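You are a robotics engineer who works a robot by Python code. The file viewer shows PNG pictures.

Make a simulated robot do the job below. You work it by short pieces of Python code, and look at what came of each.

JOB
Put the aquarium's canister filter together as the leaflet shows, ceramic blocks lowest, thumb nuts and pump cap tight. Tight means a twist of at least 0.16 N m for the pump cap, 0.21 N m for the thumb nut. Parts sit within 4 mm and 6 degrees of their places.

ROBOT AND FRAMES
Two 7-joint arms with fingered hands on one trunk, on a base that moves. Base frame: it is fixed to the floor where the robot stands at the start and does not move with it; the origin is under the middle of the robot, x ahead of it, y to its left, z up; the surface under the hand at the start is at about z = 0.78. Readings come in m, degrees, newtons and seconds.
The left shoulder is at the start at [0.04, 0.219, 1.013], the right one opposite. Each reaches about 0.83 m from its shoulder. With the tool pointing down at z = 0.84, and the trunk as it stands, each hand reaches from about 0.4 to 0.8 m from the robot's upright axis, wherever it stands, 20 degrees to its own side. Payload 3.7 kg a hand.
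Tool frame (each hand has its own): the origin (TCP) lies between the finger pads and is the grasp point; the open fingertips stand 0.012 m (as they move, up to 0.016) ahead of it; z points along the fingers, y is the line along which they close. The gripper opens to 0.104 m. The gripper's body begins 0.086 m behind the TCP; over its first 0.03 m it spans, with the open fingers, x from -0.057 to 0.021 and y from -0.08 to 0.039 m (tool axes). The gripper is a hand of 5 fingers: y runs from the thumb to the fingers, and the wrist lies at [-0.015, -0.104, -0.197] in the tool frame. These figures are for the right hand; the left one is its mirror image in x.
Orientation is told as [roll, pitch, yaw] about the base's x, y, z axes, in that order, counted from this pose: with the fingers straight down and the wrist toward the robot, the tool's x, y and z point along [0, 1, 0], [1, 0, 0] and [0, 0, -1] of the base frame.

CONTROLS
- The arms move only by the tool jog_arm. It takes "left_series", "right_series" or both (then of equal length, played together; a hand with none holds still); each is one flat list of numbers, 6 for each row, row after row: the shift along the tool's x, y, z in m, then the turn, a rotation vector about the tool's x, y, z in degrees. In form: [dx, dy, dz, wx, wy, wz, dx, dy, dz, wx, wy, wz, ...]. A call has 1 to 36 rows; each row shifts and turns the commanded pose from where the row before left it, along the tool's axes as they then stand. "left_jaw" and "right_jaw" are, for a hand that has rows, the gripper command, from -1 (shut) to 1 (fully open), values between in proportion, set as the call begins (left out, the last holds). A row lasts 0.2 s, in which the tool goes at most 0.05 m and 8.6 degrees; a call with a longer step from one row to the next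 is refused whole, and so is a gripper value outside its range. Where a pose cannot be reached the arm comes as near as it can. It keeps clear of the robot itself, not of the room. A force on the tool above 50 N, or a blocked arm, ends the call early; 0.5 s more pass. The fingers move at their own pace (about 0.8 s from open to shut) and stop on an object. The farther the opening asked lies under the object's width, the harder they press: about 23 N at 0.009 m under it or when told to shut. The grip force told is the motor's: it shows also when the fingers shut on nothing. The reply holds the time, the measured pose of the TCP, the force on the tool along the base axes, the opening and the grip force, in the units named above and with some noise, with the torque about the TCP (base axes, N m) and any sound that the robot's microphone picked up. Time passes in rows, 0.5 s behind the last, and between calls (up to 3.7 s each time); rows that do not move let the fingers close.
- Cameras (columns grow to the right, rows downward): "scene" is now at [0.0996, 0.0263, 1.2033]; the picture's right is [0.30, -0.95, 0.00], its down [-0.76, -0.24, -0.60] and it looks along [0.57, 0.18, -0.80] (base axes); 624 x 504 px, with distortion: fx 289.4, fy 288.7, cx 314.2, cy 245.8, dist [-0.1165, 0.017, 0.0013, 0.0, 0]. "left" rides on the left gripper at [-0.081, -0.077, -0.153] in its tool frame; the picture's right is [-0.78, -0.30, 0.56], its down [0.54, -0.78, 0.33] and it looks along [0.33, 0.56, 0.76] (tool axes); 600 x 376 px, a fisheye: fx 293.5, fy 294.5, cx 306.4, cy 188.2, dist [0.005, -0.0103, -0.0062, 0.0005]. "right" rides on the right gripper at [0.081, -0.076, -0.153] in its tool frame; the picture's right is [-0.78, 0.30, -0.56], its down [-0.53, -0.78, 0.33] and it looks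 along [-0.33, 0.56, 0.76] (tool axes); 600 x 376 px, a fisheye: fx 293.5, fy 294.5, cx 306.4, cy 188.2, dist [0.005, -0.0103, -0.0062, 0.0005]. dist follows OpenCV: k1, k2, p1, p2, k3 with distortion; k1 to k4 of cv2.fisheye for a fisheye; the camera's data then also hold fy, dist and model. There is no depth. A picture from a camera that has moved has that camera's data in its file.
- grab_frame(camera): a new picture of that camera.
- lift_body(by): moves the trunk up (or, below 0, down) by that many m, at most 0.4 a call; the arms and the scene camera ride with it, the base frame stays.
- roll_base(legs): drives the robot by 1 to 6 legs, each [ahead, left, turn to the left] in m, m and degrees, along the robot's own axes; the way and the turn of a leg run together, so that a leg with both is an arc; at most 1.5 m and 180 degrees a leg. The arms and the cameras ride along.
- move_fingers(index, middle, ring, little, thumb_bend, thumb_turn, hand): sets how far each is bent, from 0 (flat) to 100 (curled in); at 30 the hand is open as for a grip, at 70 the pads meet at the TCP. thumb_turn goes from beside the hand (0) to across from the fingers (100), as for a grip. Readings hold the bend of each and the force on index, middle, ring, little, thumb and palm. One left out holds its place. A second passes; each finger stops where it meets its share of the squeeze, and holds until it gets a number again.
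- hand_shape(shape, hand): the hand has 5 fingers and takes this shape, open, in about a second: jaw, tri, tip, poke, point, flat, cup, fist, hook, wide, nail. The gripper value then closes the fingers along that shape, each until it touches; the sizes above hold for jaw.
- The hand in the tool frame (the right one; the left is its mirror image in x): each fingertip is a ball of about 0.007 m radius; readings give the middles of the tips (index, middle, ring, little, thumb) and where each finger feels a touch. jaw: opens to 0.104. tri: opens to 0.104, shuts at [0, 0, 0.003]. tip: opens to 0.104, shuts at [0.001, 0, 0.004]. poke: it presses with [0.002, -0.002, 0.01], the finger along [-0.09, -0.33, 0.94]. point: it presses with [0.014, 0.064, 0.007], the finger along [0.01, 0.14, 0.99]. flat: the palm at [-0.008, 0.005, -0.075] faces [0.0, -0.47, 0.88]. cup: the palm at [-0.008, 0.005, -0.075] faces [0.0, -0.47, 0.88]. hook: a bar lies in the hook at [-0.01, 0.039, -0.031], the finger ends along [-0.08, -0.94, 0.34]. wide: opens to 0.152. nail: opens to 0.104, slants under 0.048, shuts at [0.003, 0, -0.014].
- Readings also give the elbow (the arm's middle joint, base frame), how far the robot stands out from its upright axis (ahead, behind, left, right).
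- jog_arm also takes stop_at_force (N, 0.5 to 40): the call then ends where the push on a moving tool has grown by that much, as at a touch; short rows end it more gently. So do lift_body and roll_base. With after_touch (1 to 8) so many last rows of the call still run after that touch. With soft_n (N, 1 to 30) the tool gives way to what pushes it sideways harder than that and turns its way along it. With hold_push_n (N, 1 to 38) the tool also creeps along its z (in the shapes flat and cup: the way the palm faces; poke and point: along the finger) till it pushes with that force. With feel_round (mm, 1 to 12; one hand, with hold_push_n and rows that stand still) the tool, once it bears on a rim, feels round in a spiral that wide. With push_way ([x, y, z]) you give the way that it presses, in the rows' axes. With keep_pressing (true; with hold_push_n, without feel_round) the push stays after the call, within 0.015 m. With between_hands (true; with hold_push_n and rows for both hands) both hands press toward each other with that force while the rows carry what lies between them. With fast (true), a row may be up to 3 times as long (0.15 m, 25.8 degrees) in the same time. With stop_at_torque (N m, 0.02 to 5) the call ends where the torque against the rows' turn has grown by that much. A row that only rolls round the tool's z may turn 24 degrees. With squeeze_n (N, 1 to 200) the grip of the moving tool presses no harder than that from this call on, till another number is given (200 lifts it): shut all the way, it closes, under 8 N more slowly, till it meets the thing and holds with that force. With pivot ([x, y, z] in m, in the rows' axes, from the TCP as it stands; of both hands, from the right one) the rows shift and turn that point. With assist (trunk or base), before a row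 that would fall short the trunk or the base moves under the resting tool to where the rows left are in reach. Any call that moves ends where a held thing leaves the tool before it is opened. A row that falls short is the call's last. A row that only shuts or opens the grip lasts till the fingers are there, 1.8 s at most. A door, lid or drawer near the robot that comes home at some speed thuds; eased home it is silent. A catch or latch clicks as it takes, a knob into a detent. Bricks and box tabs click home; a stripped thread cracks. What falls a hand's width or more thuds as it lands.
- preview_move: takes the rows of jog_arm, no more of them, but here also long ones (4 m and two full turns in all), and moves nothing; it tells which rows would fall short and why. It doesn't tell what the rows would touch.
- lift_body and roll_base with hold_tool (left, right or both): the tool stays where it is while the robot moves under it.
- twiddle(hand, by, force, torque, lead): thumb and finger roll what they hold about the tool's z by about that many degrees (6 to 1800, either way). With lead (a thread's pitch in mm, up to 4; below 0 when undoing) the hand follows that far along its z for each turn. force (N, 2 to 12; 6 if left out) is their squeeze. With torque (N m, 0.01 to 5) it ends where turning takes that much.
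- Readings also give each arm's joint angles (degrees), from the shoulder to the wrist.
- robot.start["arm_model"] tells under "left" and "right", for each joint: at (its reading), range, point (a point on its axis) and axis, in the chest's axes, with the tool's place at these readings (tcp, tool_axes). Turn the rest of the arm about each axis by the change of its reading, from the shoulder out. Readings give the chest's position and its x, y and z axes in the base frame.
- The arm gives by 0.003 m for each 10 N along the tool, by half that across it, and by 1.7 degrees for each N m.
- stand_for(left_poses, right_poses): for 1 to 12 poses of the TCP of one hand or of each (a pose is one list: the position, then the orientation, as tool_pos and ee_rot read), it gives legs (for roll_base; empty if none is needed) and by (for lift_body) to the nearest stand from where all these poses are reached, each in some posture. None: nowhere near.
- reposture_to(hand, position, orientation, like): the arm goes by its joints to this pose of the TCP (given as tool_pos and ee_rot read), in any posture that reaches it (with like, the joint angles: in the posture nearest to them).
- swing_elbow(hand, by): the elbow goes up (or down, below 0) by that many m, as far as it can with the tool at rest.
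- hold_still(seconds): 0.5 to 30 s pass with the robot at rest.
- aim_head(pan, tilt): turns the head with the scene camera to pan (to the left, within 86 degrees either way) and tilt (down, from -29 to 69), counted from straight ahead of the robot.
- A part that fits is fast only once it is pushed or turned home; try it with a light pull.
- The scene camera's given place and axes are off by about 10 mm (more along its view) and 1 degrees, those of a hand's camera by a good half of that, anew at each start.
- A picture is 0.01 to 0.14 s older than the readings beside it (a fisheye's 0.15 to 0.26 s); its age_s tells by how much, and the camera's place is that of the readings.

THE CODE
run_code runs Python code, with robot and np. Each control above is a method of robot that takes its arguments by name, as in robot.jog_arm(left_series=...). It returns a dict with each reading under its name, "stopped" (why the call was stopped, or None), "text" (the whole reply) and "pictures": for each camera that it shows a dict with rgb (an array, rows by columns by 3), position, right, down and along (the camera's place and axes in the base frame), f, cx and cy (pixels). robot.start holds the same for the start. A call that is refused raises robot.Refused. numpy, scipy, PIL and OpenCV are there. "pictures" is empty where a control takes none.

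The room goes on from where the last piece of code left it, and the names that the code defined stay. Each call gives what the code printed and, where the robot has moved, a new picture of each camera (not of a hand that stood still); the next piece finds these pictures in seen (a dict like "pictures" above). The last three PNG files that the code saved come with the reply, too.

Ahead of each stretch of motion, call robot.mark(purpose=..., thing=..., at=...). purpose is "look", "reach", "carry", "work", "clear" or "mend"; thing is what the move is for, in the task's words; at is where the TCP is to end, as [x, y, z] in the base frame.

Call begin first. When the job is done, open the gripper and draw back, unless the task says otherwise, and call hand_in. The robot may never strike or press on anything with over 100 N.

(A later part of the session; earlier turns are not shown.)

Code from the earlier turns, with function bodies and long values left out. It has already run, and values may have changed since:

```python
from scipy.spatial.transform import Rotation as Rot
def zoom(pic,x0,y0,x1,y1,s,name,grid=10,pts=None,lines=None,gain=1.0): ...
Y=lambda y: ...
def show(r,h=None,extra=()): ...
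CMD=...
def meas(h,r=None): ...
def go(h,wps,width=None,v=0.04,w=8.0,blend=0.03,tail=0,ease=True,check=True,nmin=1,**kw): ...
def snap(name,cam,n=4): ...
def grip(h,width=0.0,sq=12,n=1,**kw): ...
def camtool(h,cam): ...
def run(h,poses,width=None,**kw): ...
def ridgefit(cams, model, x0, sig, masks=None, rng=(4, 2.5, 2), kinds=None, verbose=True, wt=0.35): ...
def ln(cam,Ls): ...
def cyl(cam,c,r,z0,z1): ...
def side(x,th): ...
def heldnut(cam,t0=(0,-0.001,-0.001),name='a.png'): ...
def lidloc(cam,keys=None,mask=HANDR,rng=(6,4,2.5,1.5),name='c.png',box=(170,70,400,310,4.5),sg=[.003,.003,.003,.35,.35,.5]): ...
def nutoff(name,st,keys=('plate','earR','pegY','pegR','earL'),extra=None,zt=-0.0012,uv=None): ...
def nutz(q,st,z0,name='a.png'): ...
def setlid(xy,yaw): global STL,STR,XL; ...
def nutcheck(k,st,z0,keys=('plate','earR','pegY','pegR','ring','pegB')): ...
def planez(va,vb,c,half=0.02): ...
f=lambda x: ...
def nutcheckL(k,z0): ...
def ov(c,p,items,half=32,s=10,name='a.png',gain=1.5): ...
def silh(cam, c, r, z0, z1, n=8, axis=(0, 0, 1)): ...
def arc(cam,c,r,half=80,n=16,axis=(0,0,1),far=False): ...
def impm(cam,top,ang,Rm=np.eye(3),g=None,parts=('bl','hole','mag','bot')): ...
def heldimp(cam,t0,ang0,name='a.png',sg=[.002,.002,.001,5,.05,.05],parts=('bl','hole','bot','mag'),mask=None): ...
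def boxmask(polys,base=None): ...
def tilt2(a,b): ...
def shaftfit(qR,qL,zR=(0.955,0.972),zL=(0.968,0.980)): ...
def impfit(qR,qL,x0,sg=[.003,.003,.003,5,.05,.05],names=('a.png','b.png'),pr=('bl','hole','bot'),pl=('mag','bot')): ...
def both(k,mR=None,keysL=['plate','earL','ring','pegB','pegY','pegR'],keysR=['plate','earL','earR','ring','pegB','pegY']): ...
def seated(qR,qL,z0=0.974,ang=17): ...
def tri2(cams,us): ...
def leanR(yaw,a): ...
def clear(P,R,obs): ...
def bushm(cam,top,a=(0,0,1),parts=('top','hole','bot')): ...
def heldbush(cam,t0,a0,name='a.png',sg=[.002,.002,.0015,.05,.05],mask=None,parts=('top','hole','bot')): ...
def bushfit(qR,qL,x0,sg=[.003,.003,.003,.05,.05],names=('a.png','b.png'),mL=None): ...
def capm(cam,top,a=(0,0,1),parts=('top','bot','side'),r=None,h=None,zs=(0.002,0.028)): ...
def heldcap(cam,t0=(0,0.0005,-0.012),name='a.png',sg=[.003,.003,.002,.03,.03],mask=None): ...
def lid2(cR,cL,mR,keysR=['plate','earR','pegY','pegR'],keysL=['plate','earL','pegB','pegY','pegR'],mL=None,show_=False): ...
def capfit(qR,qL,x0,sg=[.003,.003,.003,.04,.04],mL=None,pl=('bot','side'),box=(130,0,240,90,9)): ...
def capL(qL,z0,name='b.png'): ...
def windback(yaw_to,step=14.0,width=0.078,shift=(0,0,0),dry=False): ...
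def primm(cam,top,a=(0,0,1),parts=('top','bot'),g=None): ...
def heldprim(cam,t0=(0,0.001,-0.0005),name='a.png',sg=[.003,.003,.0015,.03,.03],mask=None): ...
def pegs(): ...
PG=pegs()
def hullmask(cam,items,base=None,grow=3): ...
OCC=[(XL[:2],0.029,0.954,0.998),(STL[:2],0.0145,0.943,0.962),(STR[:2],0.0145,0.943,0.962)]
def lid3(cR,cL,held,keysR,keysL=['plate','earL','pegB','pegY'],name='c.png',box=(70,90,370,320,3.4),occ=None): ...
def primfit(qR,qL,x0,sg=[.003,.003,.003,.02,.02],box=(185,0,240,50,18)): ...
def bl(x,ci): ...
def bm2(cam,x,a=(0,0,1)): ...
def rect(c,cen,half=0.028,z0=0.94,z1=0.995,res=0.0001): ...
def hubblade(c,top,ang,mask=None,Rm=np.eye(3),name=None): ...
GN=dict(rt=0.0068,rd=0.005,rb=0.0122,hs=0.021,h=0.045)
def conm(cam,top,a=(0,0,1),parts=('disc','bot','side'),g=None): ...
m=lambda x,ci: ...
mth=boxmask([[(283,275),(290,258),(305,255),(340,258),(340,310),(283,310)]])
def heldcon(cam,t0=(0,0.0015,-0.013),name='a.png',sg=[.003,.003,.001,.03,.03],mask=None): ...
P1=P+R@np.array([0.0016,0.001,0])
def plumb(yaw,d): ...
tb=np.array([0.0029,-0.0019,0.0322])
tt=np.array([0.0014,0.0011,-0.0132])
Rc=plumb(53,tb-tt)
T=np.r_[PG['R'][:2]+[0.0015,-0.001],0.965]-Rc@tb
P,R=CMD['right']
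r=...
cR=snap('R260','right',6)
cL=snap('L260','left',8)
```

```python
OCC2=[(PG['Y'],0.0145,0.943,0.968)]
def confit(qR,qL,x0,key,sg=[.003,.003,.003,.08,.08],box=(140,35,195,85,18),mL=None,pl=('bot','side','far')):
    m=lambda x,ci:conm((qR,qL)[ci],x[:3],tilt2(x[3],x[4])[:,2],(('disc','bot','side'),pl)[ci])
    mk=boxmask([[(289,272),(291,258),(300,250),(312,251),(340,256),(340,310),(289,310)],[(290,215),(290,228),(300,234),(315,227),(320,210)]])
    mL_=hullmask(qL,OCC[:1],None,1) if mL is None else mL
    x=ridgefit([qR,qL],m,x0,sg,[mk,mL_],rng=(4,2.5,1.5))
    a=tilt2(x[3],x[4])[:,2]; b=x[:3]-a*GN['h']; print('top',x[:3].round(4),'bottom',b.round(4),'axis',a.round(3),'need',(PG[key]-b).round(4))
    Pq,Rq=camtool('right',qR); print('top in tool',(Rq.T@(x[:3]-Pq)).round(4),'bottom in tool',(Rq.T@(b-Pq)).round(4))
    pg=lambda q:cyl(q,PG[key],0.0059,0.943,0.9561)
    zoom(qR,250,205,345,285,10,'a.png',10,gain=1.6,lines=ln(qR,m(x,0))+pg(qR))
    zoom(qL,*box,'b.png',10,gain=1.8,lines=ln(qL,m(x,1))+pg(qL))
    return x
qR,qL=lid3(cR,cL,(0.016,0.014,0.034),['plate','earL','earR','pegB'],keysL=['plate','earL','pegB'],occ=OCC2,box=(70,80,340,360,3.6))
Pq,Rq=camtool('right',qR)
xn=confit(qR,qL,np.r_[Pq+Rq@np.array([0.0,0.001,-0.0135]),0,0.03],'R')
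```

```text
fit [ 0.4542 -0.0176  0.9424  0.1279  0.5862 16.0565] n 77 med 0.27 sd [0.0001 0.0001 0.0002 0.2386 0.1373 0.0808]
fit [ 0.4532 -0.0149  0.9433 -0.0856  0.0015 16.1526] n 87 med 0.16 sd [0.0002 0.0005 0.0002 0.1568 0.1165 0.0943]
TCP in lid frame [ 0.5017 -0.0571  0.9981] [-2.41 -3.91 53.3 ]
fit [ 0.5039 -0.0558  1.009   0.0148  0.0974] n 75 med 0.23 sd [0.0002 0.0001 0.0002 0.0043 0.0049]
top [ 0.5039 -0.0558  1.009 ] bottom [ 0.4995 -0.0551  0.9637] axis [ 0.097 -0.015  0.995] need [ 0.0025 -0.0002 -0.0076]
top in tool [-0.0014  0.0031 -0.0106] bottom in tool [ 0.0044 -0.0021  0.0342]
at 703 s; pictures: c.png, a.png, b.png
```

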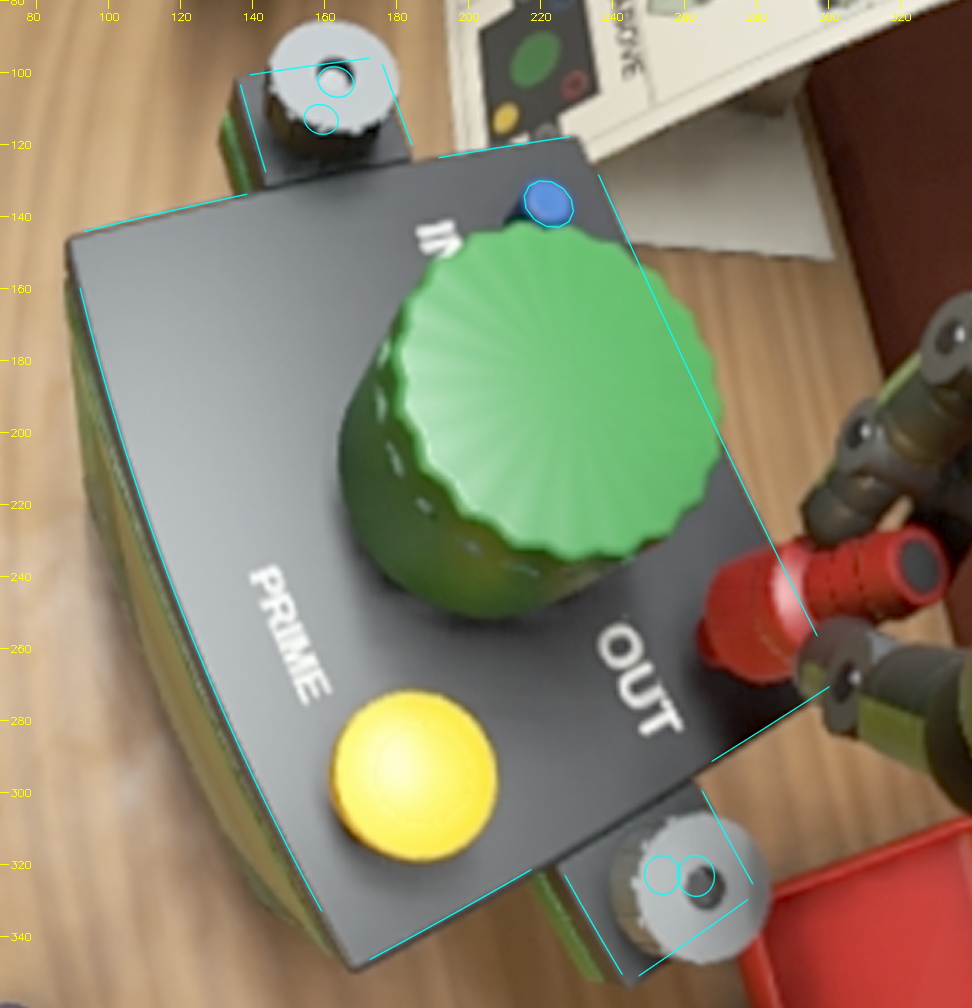

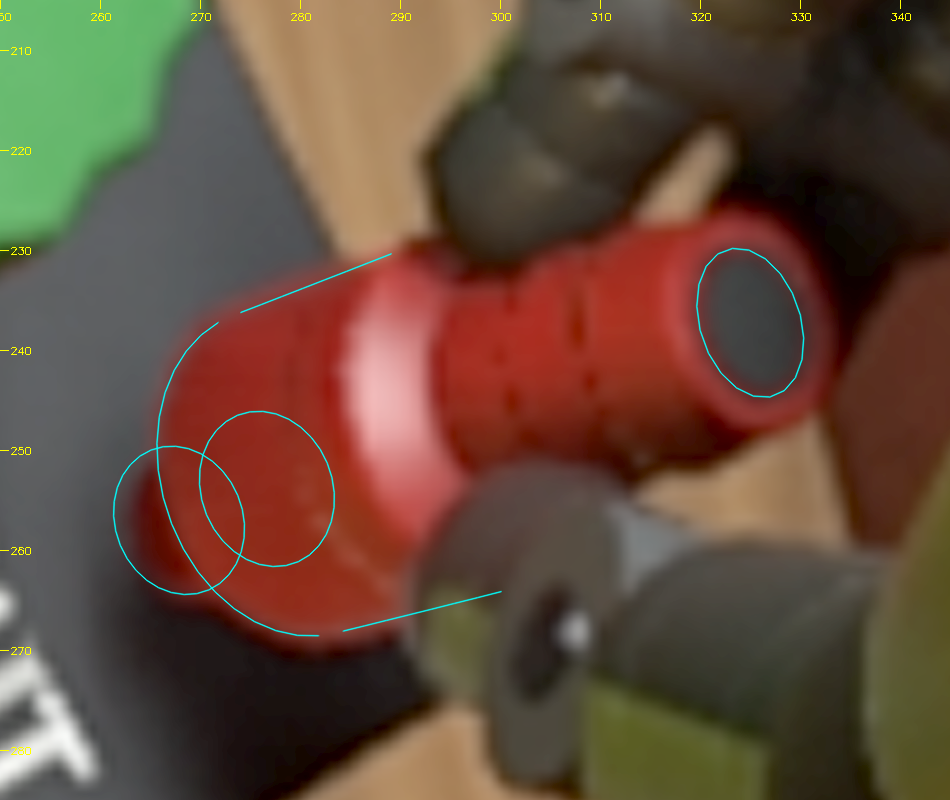

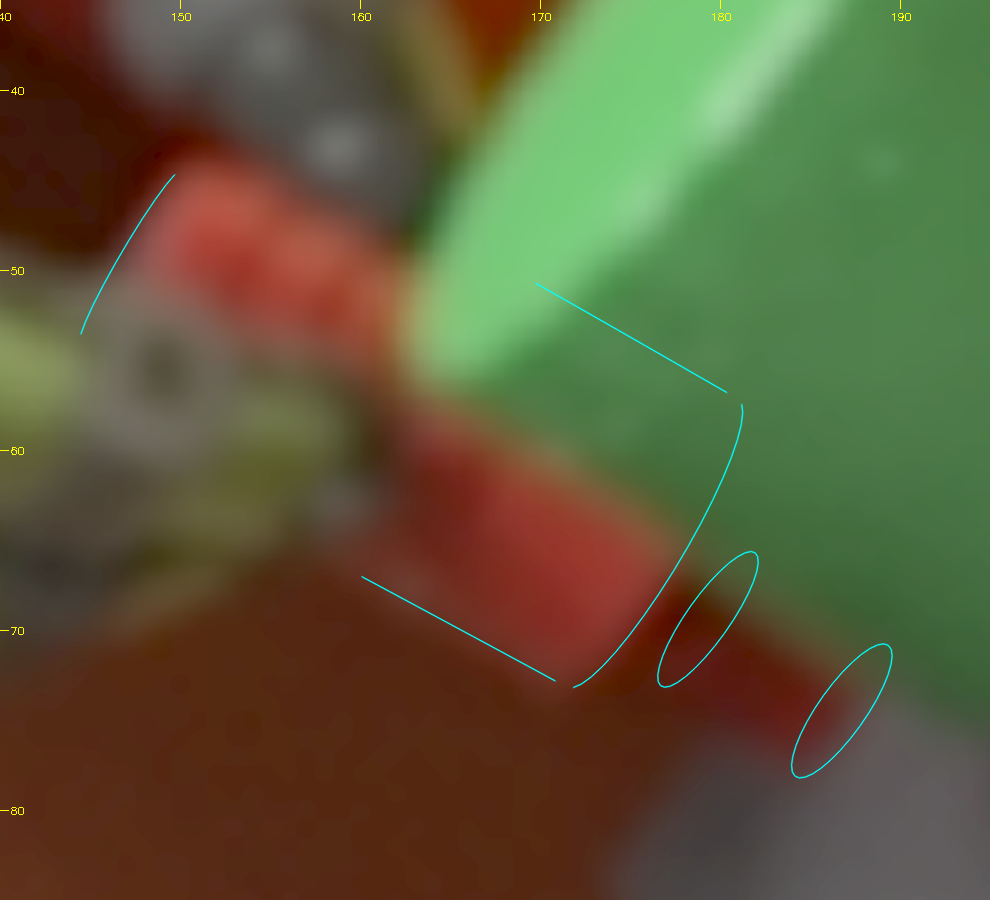

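```python
P,R=CMD['right']
dR=Rot.from_rotvec([-0.013,-0.092,0]).as_matrix()
r=go('right',[(P+[-0.0005,0.0002,-0.0048],dR@R)],v=0.003,w=2,tail=2,stop_at_force=3)
cR=snap('R261','right',6); cL=snap('L261','left',8)
qR,qL=lid3(cR,cL,(0.016,0.014,0.034),['plate','earL','earR','pegB'],keysL=['plate','earL','pegB'],occ=OCC2,name=None)
Pq,Rq=camtool('right',qR)
xn=confit(qR,qL,np.r_[Pq+Rq@np.array([-0.0012,0.003,-0.0108]),0,0.0],'R')
```

```text
t=704.8 | stopped=None | tool_pos=[0.504, -0.0576, 0.9907] | ee_rot=[-6.3, -6.5, 53.6] | force=[0.1, -0.3, -0.6] | wrist_torque=[-0.02, -0.01, -0.02] | gripper_width=0.0095 | grasp_force=7.0 | finger forces=[4.5, 2.3, 0.0, 0.0, 5.3, 0.0] | joint angles=[105.0, 39.8, -111.2, 109.0, 73.8, -35.8, 25.1] | elbow=[0.2874, -0.4087, 1.2465]
   NEW {'left_mean force': [-0.26, 0.17, 0.02], 'right_mean force': [0.12, -0.04, -0.11], 'right_touch': [[0.0051, 0.0067, 0.0034], [-0.0044, 0.0044, 0.0049], None, None, [0.001, -0.0094, 0.0024]], "right joints allow a turn about the tool's z of": [150.0, -180.0]}
   meas-cmd mm [-0.4 -0.2 -1.8] deg [0.3  0.13 0.16] rows 7
fit [ 0.4541 -0.0171  0.942   0.3407  0.568  15.9104] n 73 med 0.2 sd [0.0001 0.0001 0.0002 0.201  0.1415 0.0834]
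fit [ 0.4528 -0.0152  0.9433 -0.1144  0.0384 15.961 ] n 85 med 0.17 sd [0.0002 0.0006 0.0002 0.1795 0.1175 0.0948]
TCP in lid frame [ 0.5013 -0.057   0.9924] [-6.81 -6.57 53.7 ]
fit [ 0.5025 -0.0557  1.0031  0.0114  0.0082] n 77 med 0.3 sd [0.0002 0.0001 0.0002 0.0038 0.0049]
top [ 0.5025 -0.0557  1.0031] bottom [ 0.5022 -0.0551  0.9576] axis [ 0.008 -0.011  1.   ] need [-0.0001 -0.0002 -0.0015]
top in tool [-0.0015  0.003  -0.0103] bottom in tool [ 0.0045 -0.002   0.0346]
at 705 s; pictures: scene, right, a.png, b.png
```

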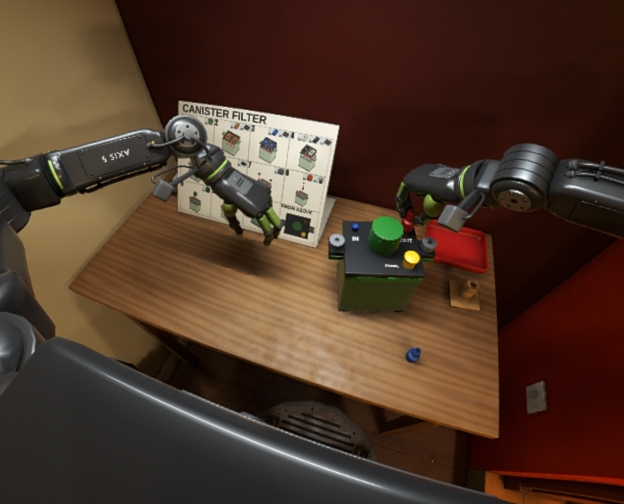

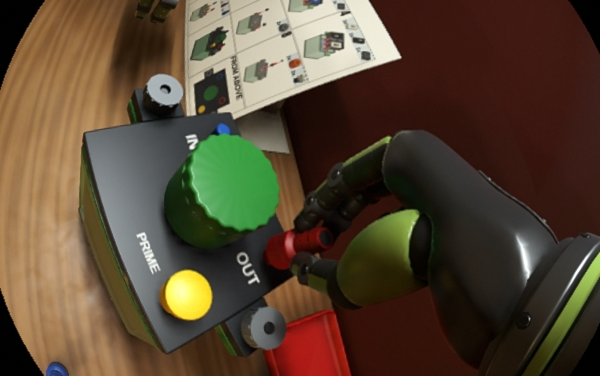

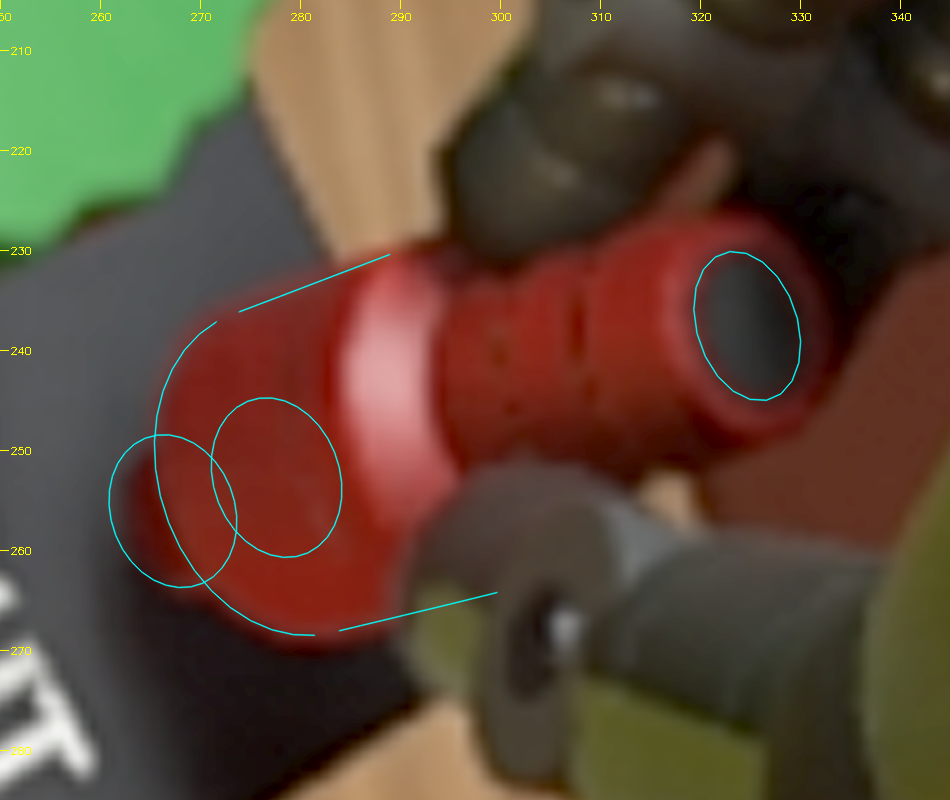

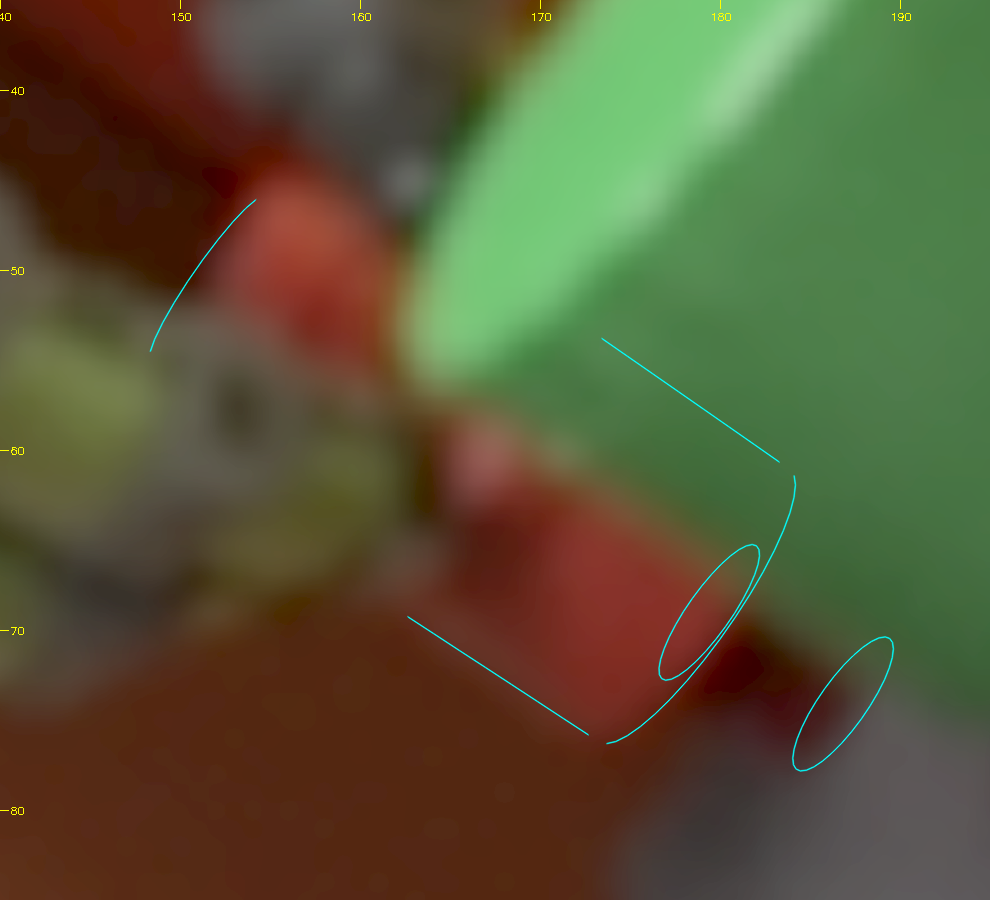

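```python
P,R=CMD['right']
P1=P+[0.0004,-0.0005,0]
r=run('right',[(P1+[0,0,-0.0015*k],R) for k in range(1,12)],stop_at_force=3)
CMD['right']=(np.array([P1[0],P1[1],r['right_tool_pos'][2]+0.001]),R)
print(r['right_fingertips'])
cR=snap('R262','right',6); cL=snap('L262','left',8)
qR,qL=lid3(cR,cL,(0.016,0.014,0.034),['plate','earL','earR','pegB'],keysL=['plate','earL','pegB'],occ=OCC2,name=None)
Pq,Rq=camtool('right',qR)
xn=confit(qR,qL,np.r_[Pq+Rq@np.array([-0.0012,0.003,-0.0108]),0,0.0],'R',box=(145,40,200,90,18))
```

```text
t=706.7 | stopped=stopped in row 7 (right hand): the force on the tool changed by as much as was asked; the commanded pose now lies on the row's line, as far along as the tool got | tool_pos=[0.5051, -0.0583, 0.9841] | ee_rot=[-6.2, -6.3, 53.6] | force=[0.2, -0.1, -0.4] | wrist_torque=[0.02, 0.01, 0.04] | gripper_width=0.0098 | grasp_force=9.6 | finger forces=[5.8, 3.6, 0.0, 0.1, 8.3, 0.0] | joint angles=[104.0, 39.5, -111.2, 108.7, 72.7, -35.5, 25.4] | elbow=[0.2909, -0.4064, 1.2437]
   NEW {'right_touch': [[0.0059, 0.0071, 0.0037], [-0.0054, 0.0054, 0.0046], None, None, [0.0005, -0.0087, 0.003]], "right joints allow a turn about the tool's z of": [150.0, -180.0], 'stopped in row 7 (right hand)': "the force on the tool changed by as much as was asked; the commanded pose now lies on the row's line, as far along as the tool got"}
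   meas-end mm [ 0.3 -0.4  8.1] deg [0.2  0.33 0.17] rows 11
[[0.0078, 0.0106, 0.0038], [-0.0087, 0.0081, 0.0033], [-0.0256, -0.0047, -0.0649], [-0.0371, -0.0052, -0.0702], [0.0001, -0.0134, 0.0028]]
fit [ 0.4544 -0.0169  0.9437  0.4069  0.4666 15.9884] n 67 med 0.23 sd [0.0001 0.0001 0.0002 0.1988 0.146  0.0862]
fit [ 0.4524 -0.0145  0.9433  0.2853  0.0159 16.124 ] n 85 med 0.15 sd [0.0002 0.0006 0.0002 0.203  0.1144 0.0866]
TCP in lid frame [ 0.5023 -0.0568  0.9854] [-6.79 -6.37 53.66]
fit [ 0.5029 -0.0555  0.9968 -0.0142  0.0113] n 77 med 0.2 sd [0.0002 0.0001 0.0001 0.0036 0.0043]
top [ 0.5029 -0.0555  0.9968] bottom [ 0.5024 -0.0561  0.9513] axis [0.011 0.014 1.   ] need [-0.0004  0.0008  0.0048]
top in tool [-0.001   0.0027 -0.0111] bottom in tool [ 0.0043 -0.0032  0.0337]
at 707 s; pictures: scene, right, a.png, b.png
```

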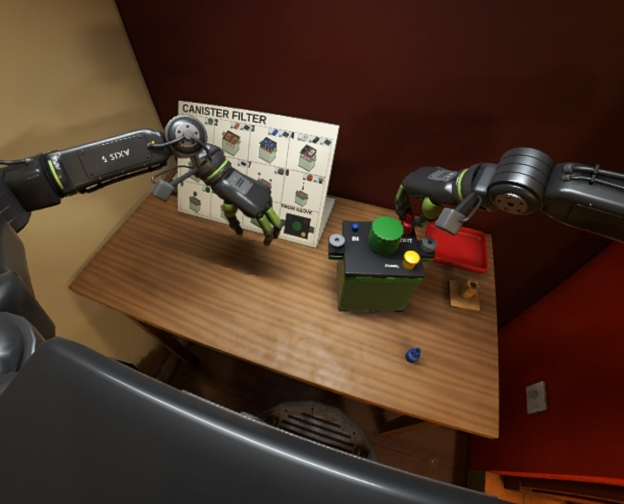

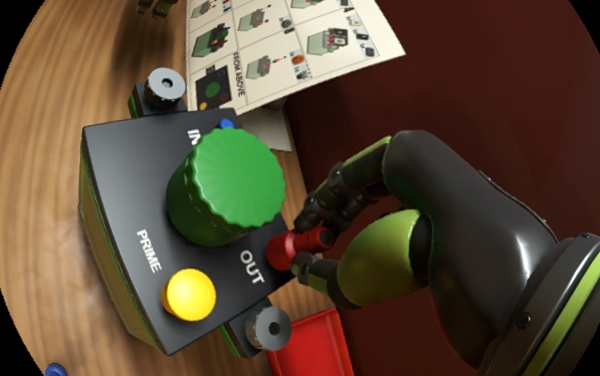

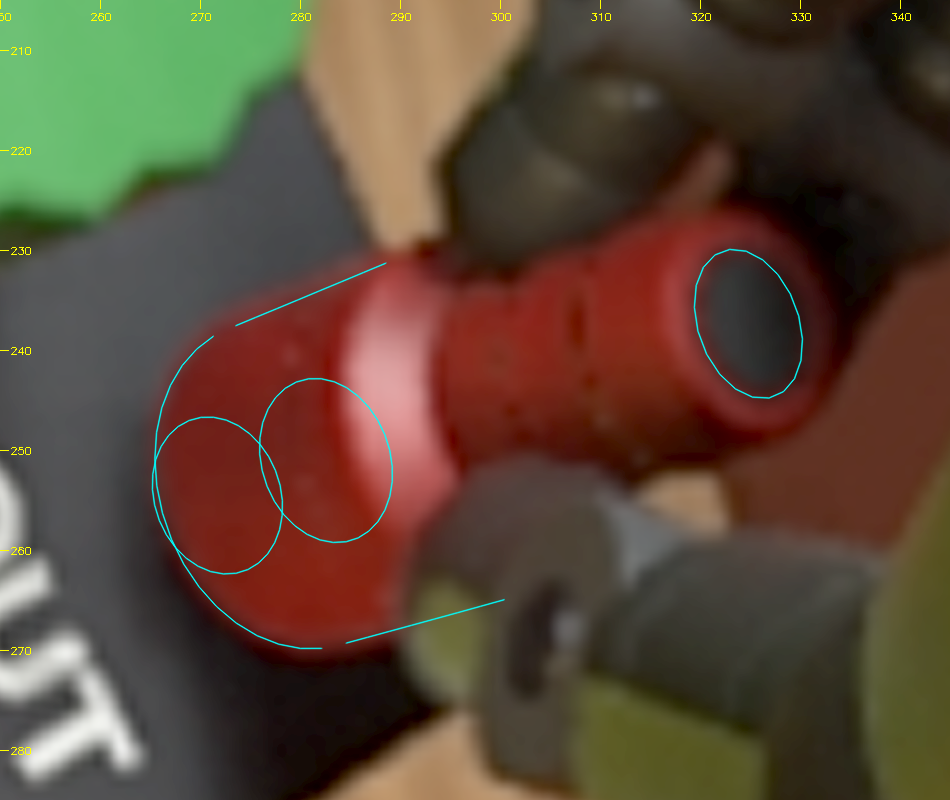

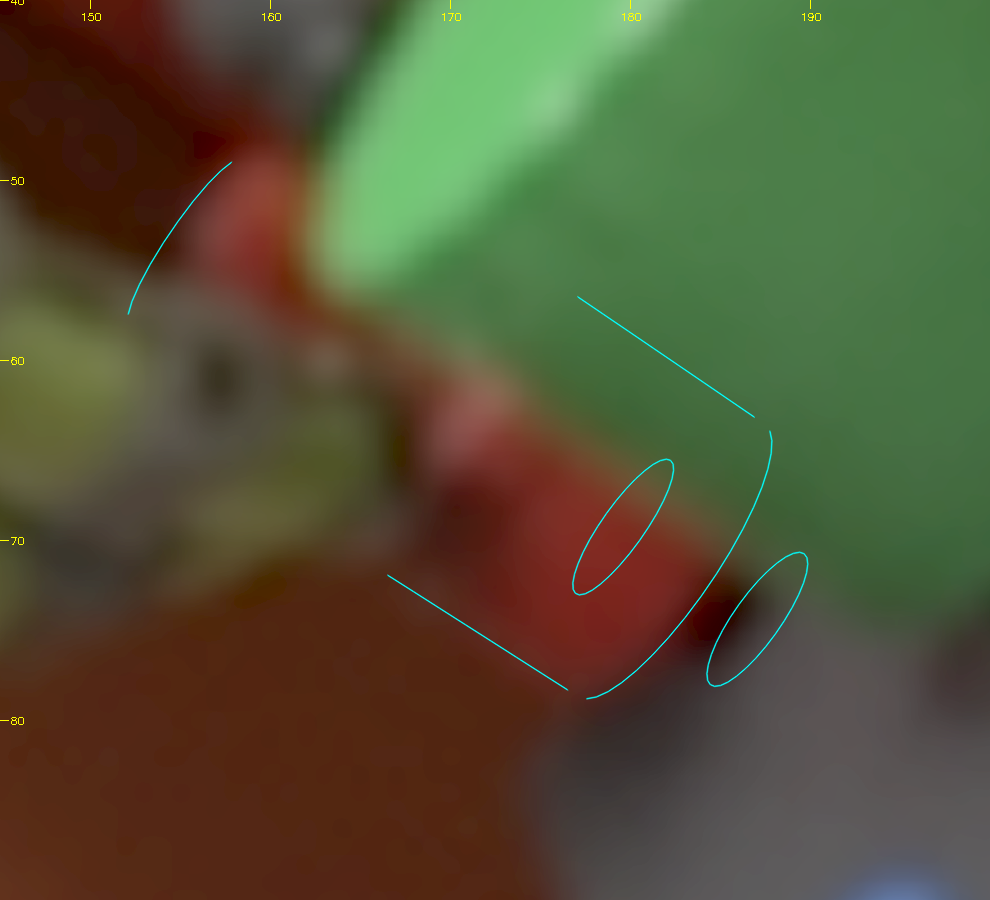

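```python
robot.mark(purpose='work',thing='red hose connector',at=[0.504,-0.058,0.976])
R=CMD['right'][1]; down=[float(v) for v in R.T@np.array([0,0,-1.0])]
r=robot.jog_arm(right_series=[0.]*6*7,right_jaw=-1,squeeze_n=18,hold_push_n=6,push_way=down); show(r,'right',['right_fingertips'])
CMD['right']=(meas('right',r)[0],R)
cR=snap('R263','right',6); cL=snap('L263','left',8)
qR,qL=lid3(cR,cL,(0.016,0.014,0.034),['plate','earL','earR','pegB'],keysL=['plate','earL','pegB'],occ=OCC2,name=None)
Pq,Rq=camtool('right',qR)
xn=confit(qR,qL,np.r_[Pq+Rq@np.array([-0.001,0.0025,-0.012]),0,0.0],'R',box=(145,40,200,90,18),pl=('bot','side'))
```

```text
t=708.4 | stopped=None | tool_pos=[0.5055, -0.0565, 0.9815] | ee_rot=[-6.2, -6.6, 53.7] | force=[0.5, -0.3, 5.1] | wrist_torque=[-0.02, 0.01, 0.02] | gripper_width=0.0079 | grasp_force=17.7 | finger forces=[10.2, 8.7, 0.1, 0.1, 16.5, 0.0] | joint angles=[103.4, 39.7, -111.2, 108.7, 71.7, -35.1, 25.8] | elbow=[0.2894, -0.4063, 1.2419] | fingertips=[[0.0076, 0.0109, 0.0032], [-0.0087, 0.0081, 0.0033], [-0.0256, -0.0047, -0.0649], [-0.0371, -0.0052, -0.0702], [-0.0002, -0.0134, 0.0026]]
   NEW {'left_mean force': [-0.07, 0.09, -0.07], 'right_mean force': [0.88, -0.42, 3.77], 'right_touch': [[0.0062, 0.0066, 0.0038], [-0.0041, 0.0051, 0.0066], None, None, [0.0012, -0.008, 0.0034]], "right joints allow a turn about the tool's z of": [150.0, 0.0]}
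fit [ 0.4531 -0.0177  0.9431  0.6193  0.4395 15.8756] n 71 med 0.36 sd [0.0001 0.0001 0.0002 0.2019 0.1513 0.0932]
fit [ 0.4528 -0.0142  0.943   0.2971  0.0604 16.1169] n 82 med 0.16 sd [0.0002 0.0006 0.0002 0.2085 0.1226 0.092 ]
TCP in lid frame [ 0.5025 -0.0558  0.9829] [-7.11 -6.42 53.86]
fit [ 0.5036 -0.0534  0.9948 -0.053   0.0292] n 66 med 0.25 sd [0.0002 0.0001 0.0002 0.0038 0.0044]
top [ 0.5036 -0.0534  0.9948] bottom [ 0.5023 -0.0558  0.9494] axis [0.029 0.053 0.998] need [-0.0003  0.0005  0.0067]
top in tool [-0.0009  0.0039 -0.0115] bottom in tool [ 0.0043 -0.0038  0.033 ]
at 708 s; pictures: scene, right, a.png, b.png
```

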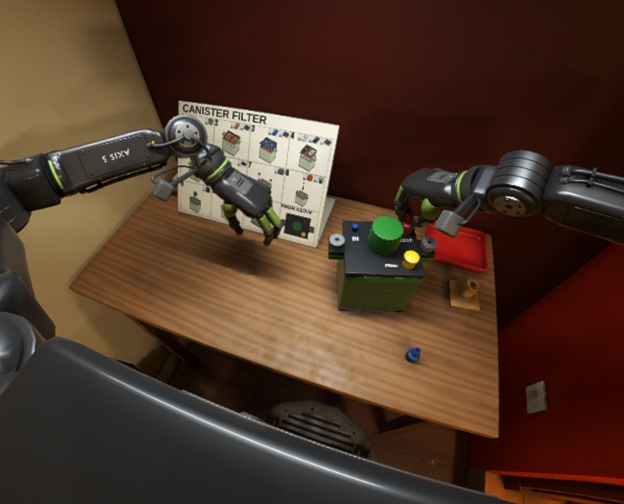

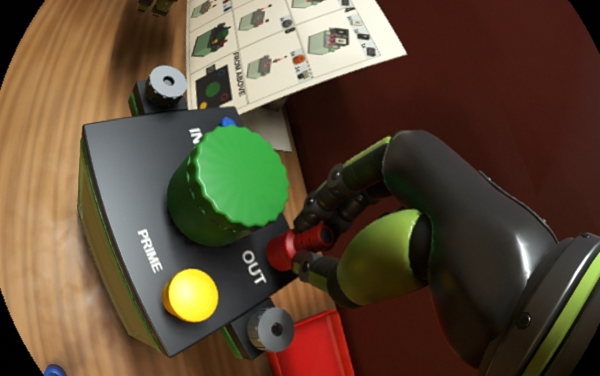

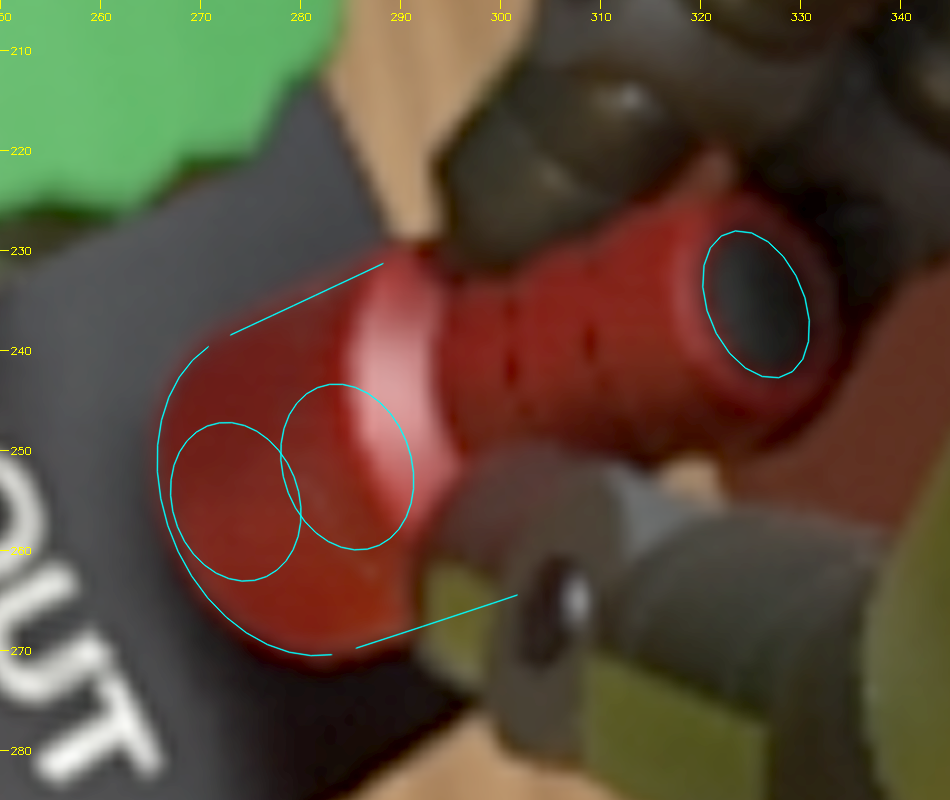

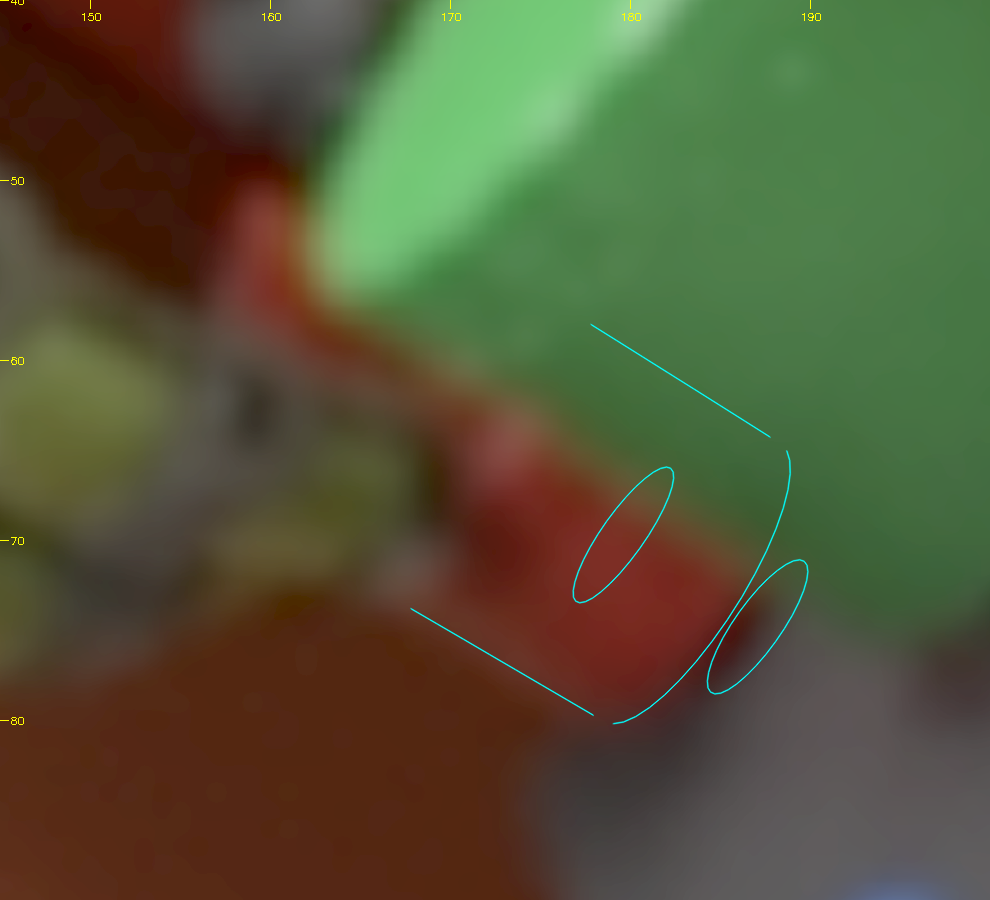

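```python
sh=R.T@np.array([-0.0009,-0.0017,0])/2
rows=[float(sh[0]),float(sh[1]),float(sh[2]),0,0,0]*2+[0.]*6*5
r=robot.jog_arm(right_series=rows,right_jaw=-1,squeeze_n=20,hold_push_n=10,push_way=down); show(r,'right',['right_fingertips'])
CMD['right']=(meas('right',r)[0],R)
cR=snap('R264','right',6); cL=snap('L264','left',8)
qR,qL=lid3(cR,cL,(0.016,0.014,0.034),['plate','earL','earR','pegB'],keysL=['plate','earL','pegB'],occ=OCC2,name=None)
Pq,Rq=camtool('right',qR)
xn=confit(qR,qL,np.r_[Pq+Rq@np.array([-0.001,0.003,-0.0125]),0,0.0],'R',box=(145,40,200,90,18),pl=('bot','side'))
```

```text
t=709.9 | stopped=None | tool_pos=[0.5052, -0.0582, 0.9806] | ee_rot=[-6.6, -6.9, 53.7] | force=[2.4, -0.7, 9.0] | wrist_torque=[0.02, -0.07, 0.0] | gripper_width=0.0083 | grasp_force=20.3 | finger forces=[13.9, 15.3, 0.0, 0.0, 18.4, 0.0] | joint angles=[103.0, 40.0, -111.1, 108.9, 70.6, -34.8, 26.1] | elbow=[0.2921, -0.4057, 1.2397] | fingertips=[[0.0067, 0.0113, 0.0043], [-0.0087, 0.0081, 0.0033], [-0.0256, -0.0047, -0.0649], [-0.0371, -0.0052, -0.0702], [-0.0002, -0.0134, 0.0026]]
   NEW {'left_mean force': [-0.06, -0.07, -0.07], 'right_mean force': [1.91, -0.27, 8.79], 'right_touch': [[0.0048, 0.007, 0.0039], [-0.0055, 0.0042, 0.0072], None, None, [0.0008, -0.0084, 0.0035]], "right joints allow a turn about the tool's z of": [150.0, 0.0]}
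fit [ 0.455  -0.0183  0.9431  0.728   0.159  15.8642] n 67 med 0.22 sd [0.0001 0.0001 0.0002 0.1864 0.1478 0.0842]
fit [ 0.4526 -0.0142  0.9431  0.2819  0.0587 16.1435] n 83 med 0.15 sd [0.0002 0.0006 0.0002 0.2058 0.1181 0.0946]
TCP in lid frame [ 0.5026 -0.0569  0.9818] [-7.26 -6.49 53.96]
fit [ 0.5032 -0.0551  0.9943 -0.0124  0.0253] n 66 med 0.27 sd [0.0003 0.0001 0.0002 0.004  0.0051]
top [ 0.5032 -0.0551  0.9943] bottom [ 0.5021 -0.0557  0.9488] axis [0.025 0.012 1.   ] need [-0.      0.0004  0.0073]
top in tool [-0.001   0.0031 -0.0121] bottom in tool [ 0.0053 -0.0031  0.0325]
at 710 s; pictures: scene, a.png, b.png
```

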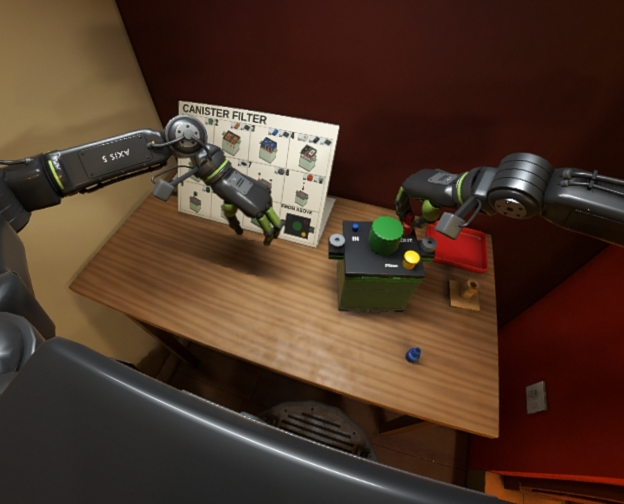

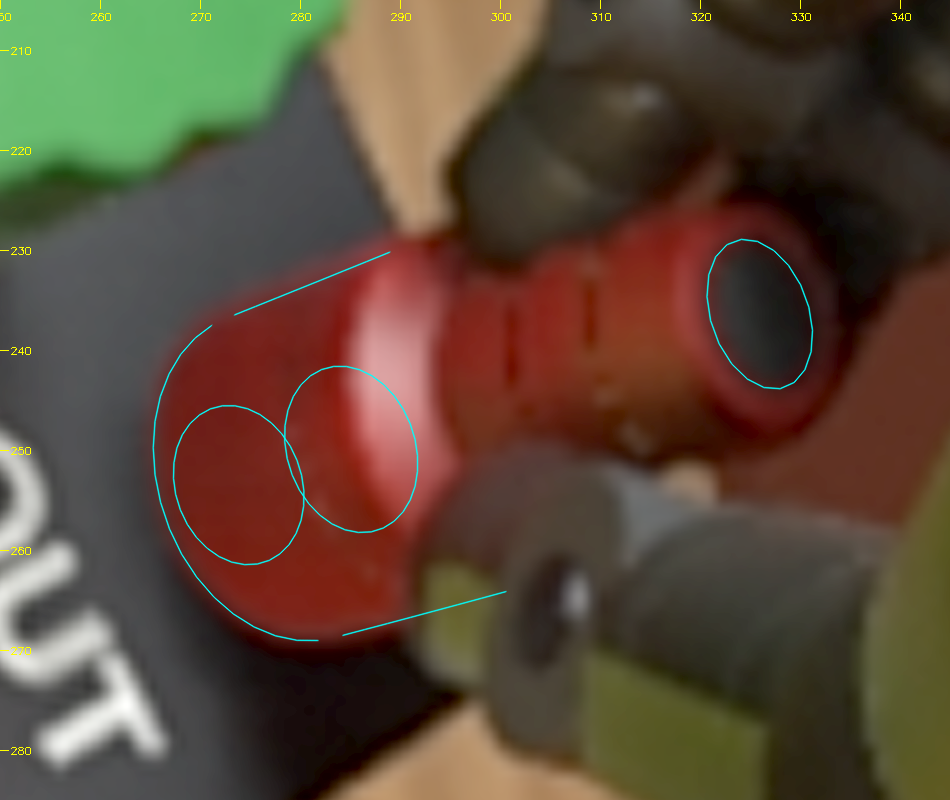

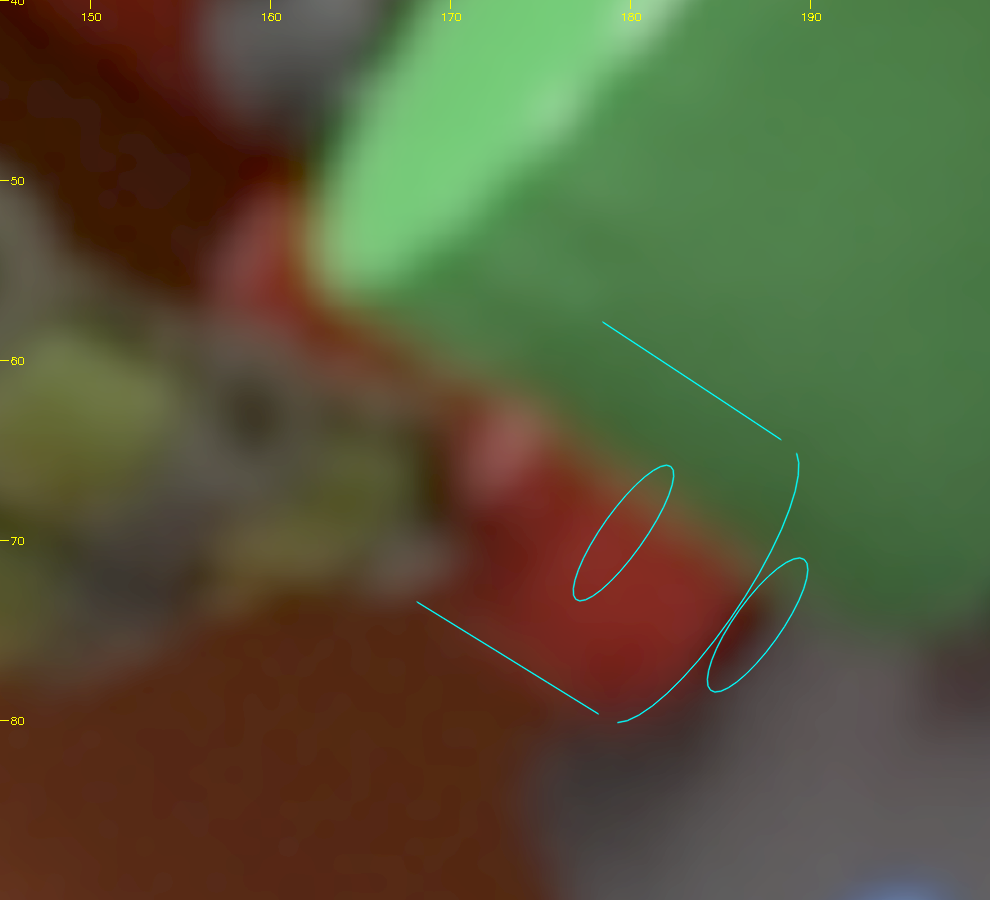

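```python
r=robot.jog_arm(right_series=[0.]*6*8,right_jaw=-1,squeeze_n=23,hold_push_n=16,push_way=down); show(r,'right',['right_fingertips'])
CMD['right']=(meas('right',r)[0],R)
cR=snap('R265','right',6); cL=snap('L265','left',8)
qR,qL=lid3(cR,cL,(0.016,0.014,0.034),['plate','earL','earR','pegB'],keysL=['plate','earL','pegB'],occ=OCC2,name=None)
Pq,Rq=camtool('right',qR)
xn=confit(qR,qL,np.r_[Pq+Rq@np.array([-0.001,0.003,-0.013]),0,0.0],'R',box=(145,40,200,90,18),pl=('bot','side'))
```

```text
t=711.7 | stopped=None | tool_pos=[0.5076, -0.0579, 0.9758] | ee_rot=[-6.7, -7.2, 53.9] | force=[3.7, -0.5, 16.2] | wrist_torque=[-0.03, -0.13, 0.05] | gripper_width=0.0074 | grasp_force=23.1 | finger forces=[20.2, 25.2, 0.0, 0.1, 23.9, 0.0] | joint angles=[102.1, 39.9, -111.1, 108.6, 69.3, -34.4, 26.5] | elbow=[0.2928, -0.4081, 1.2353] | fingertips=[[0.0043, 0.0114, 0.0045], [-0.0084, 0.0073, 0.0021], [-0.0256, -0.0047, -0.0649], [-0.0371, -0.0052, -0.0702], [-0.0013, -0.0129, 0.0033]]
   NEW {'left_mean force': [-0.11, 0.0, -0.29], 'right_mean force': [2.85, -0.17, 12.55], 'right_touch': [[0.004, 0.0069, 0.0038], [-0.0041, 0.0039, 0.0082], None, None, [-0.0002, -0.008, 0.0017]], "right joints allow a turn about the tool's z of": [150.0, 0.0], 'heard': 'snap'}
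fit [ 0.4545 -0.0198  0.9423  0.6799  0.3313 15.7599] n 65 med 0.27 sd [0.0001 0.0001 0.0002 0.1806 0.1541 0.0866]
fit [ 0.4529 -0.0146  0.9428  0.2548 -0.0081 16.1773] n 82 med 0.15 sd [0.0002 0.0006 0.0002 0.2084 0.1294 0.0914]
TCP in lid frame [ 0.5034 -0.0566  0.9768] [-7.52 -6.9  54.11]
fit [ 0.5023 -0.0552  0.9902 -0.0057  0.0069] n 67 med 0.25 sd [0.0002 0.0002 0.0002 0.0047 0.005 ]
top [ 0.5023 -0.0552  0.9902] bottom [ 0.502  -0.0554  0.9447] axis [0.007 0.006 1.   ] need [0.     0.0001 0.0114]
top in tool [-0.      0.0021 -0.0133] bottom in tool [ 0.006  -0.0038  0.0314]
at 712 s; pictures: scene, right, a.png, b.png
```

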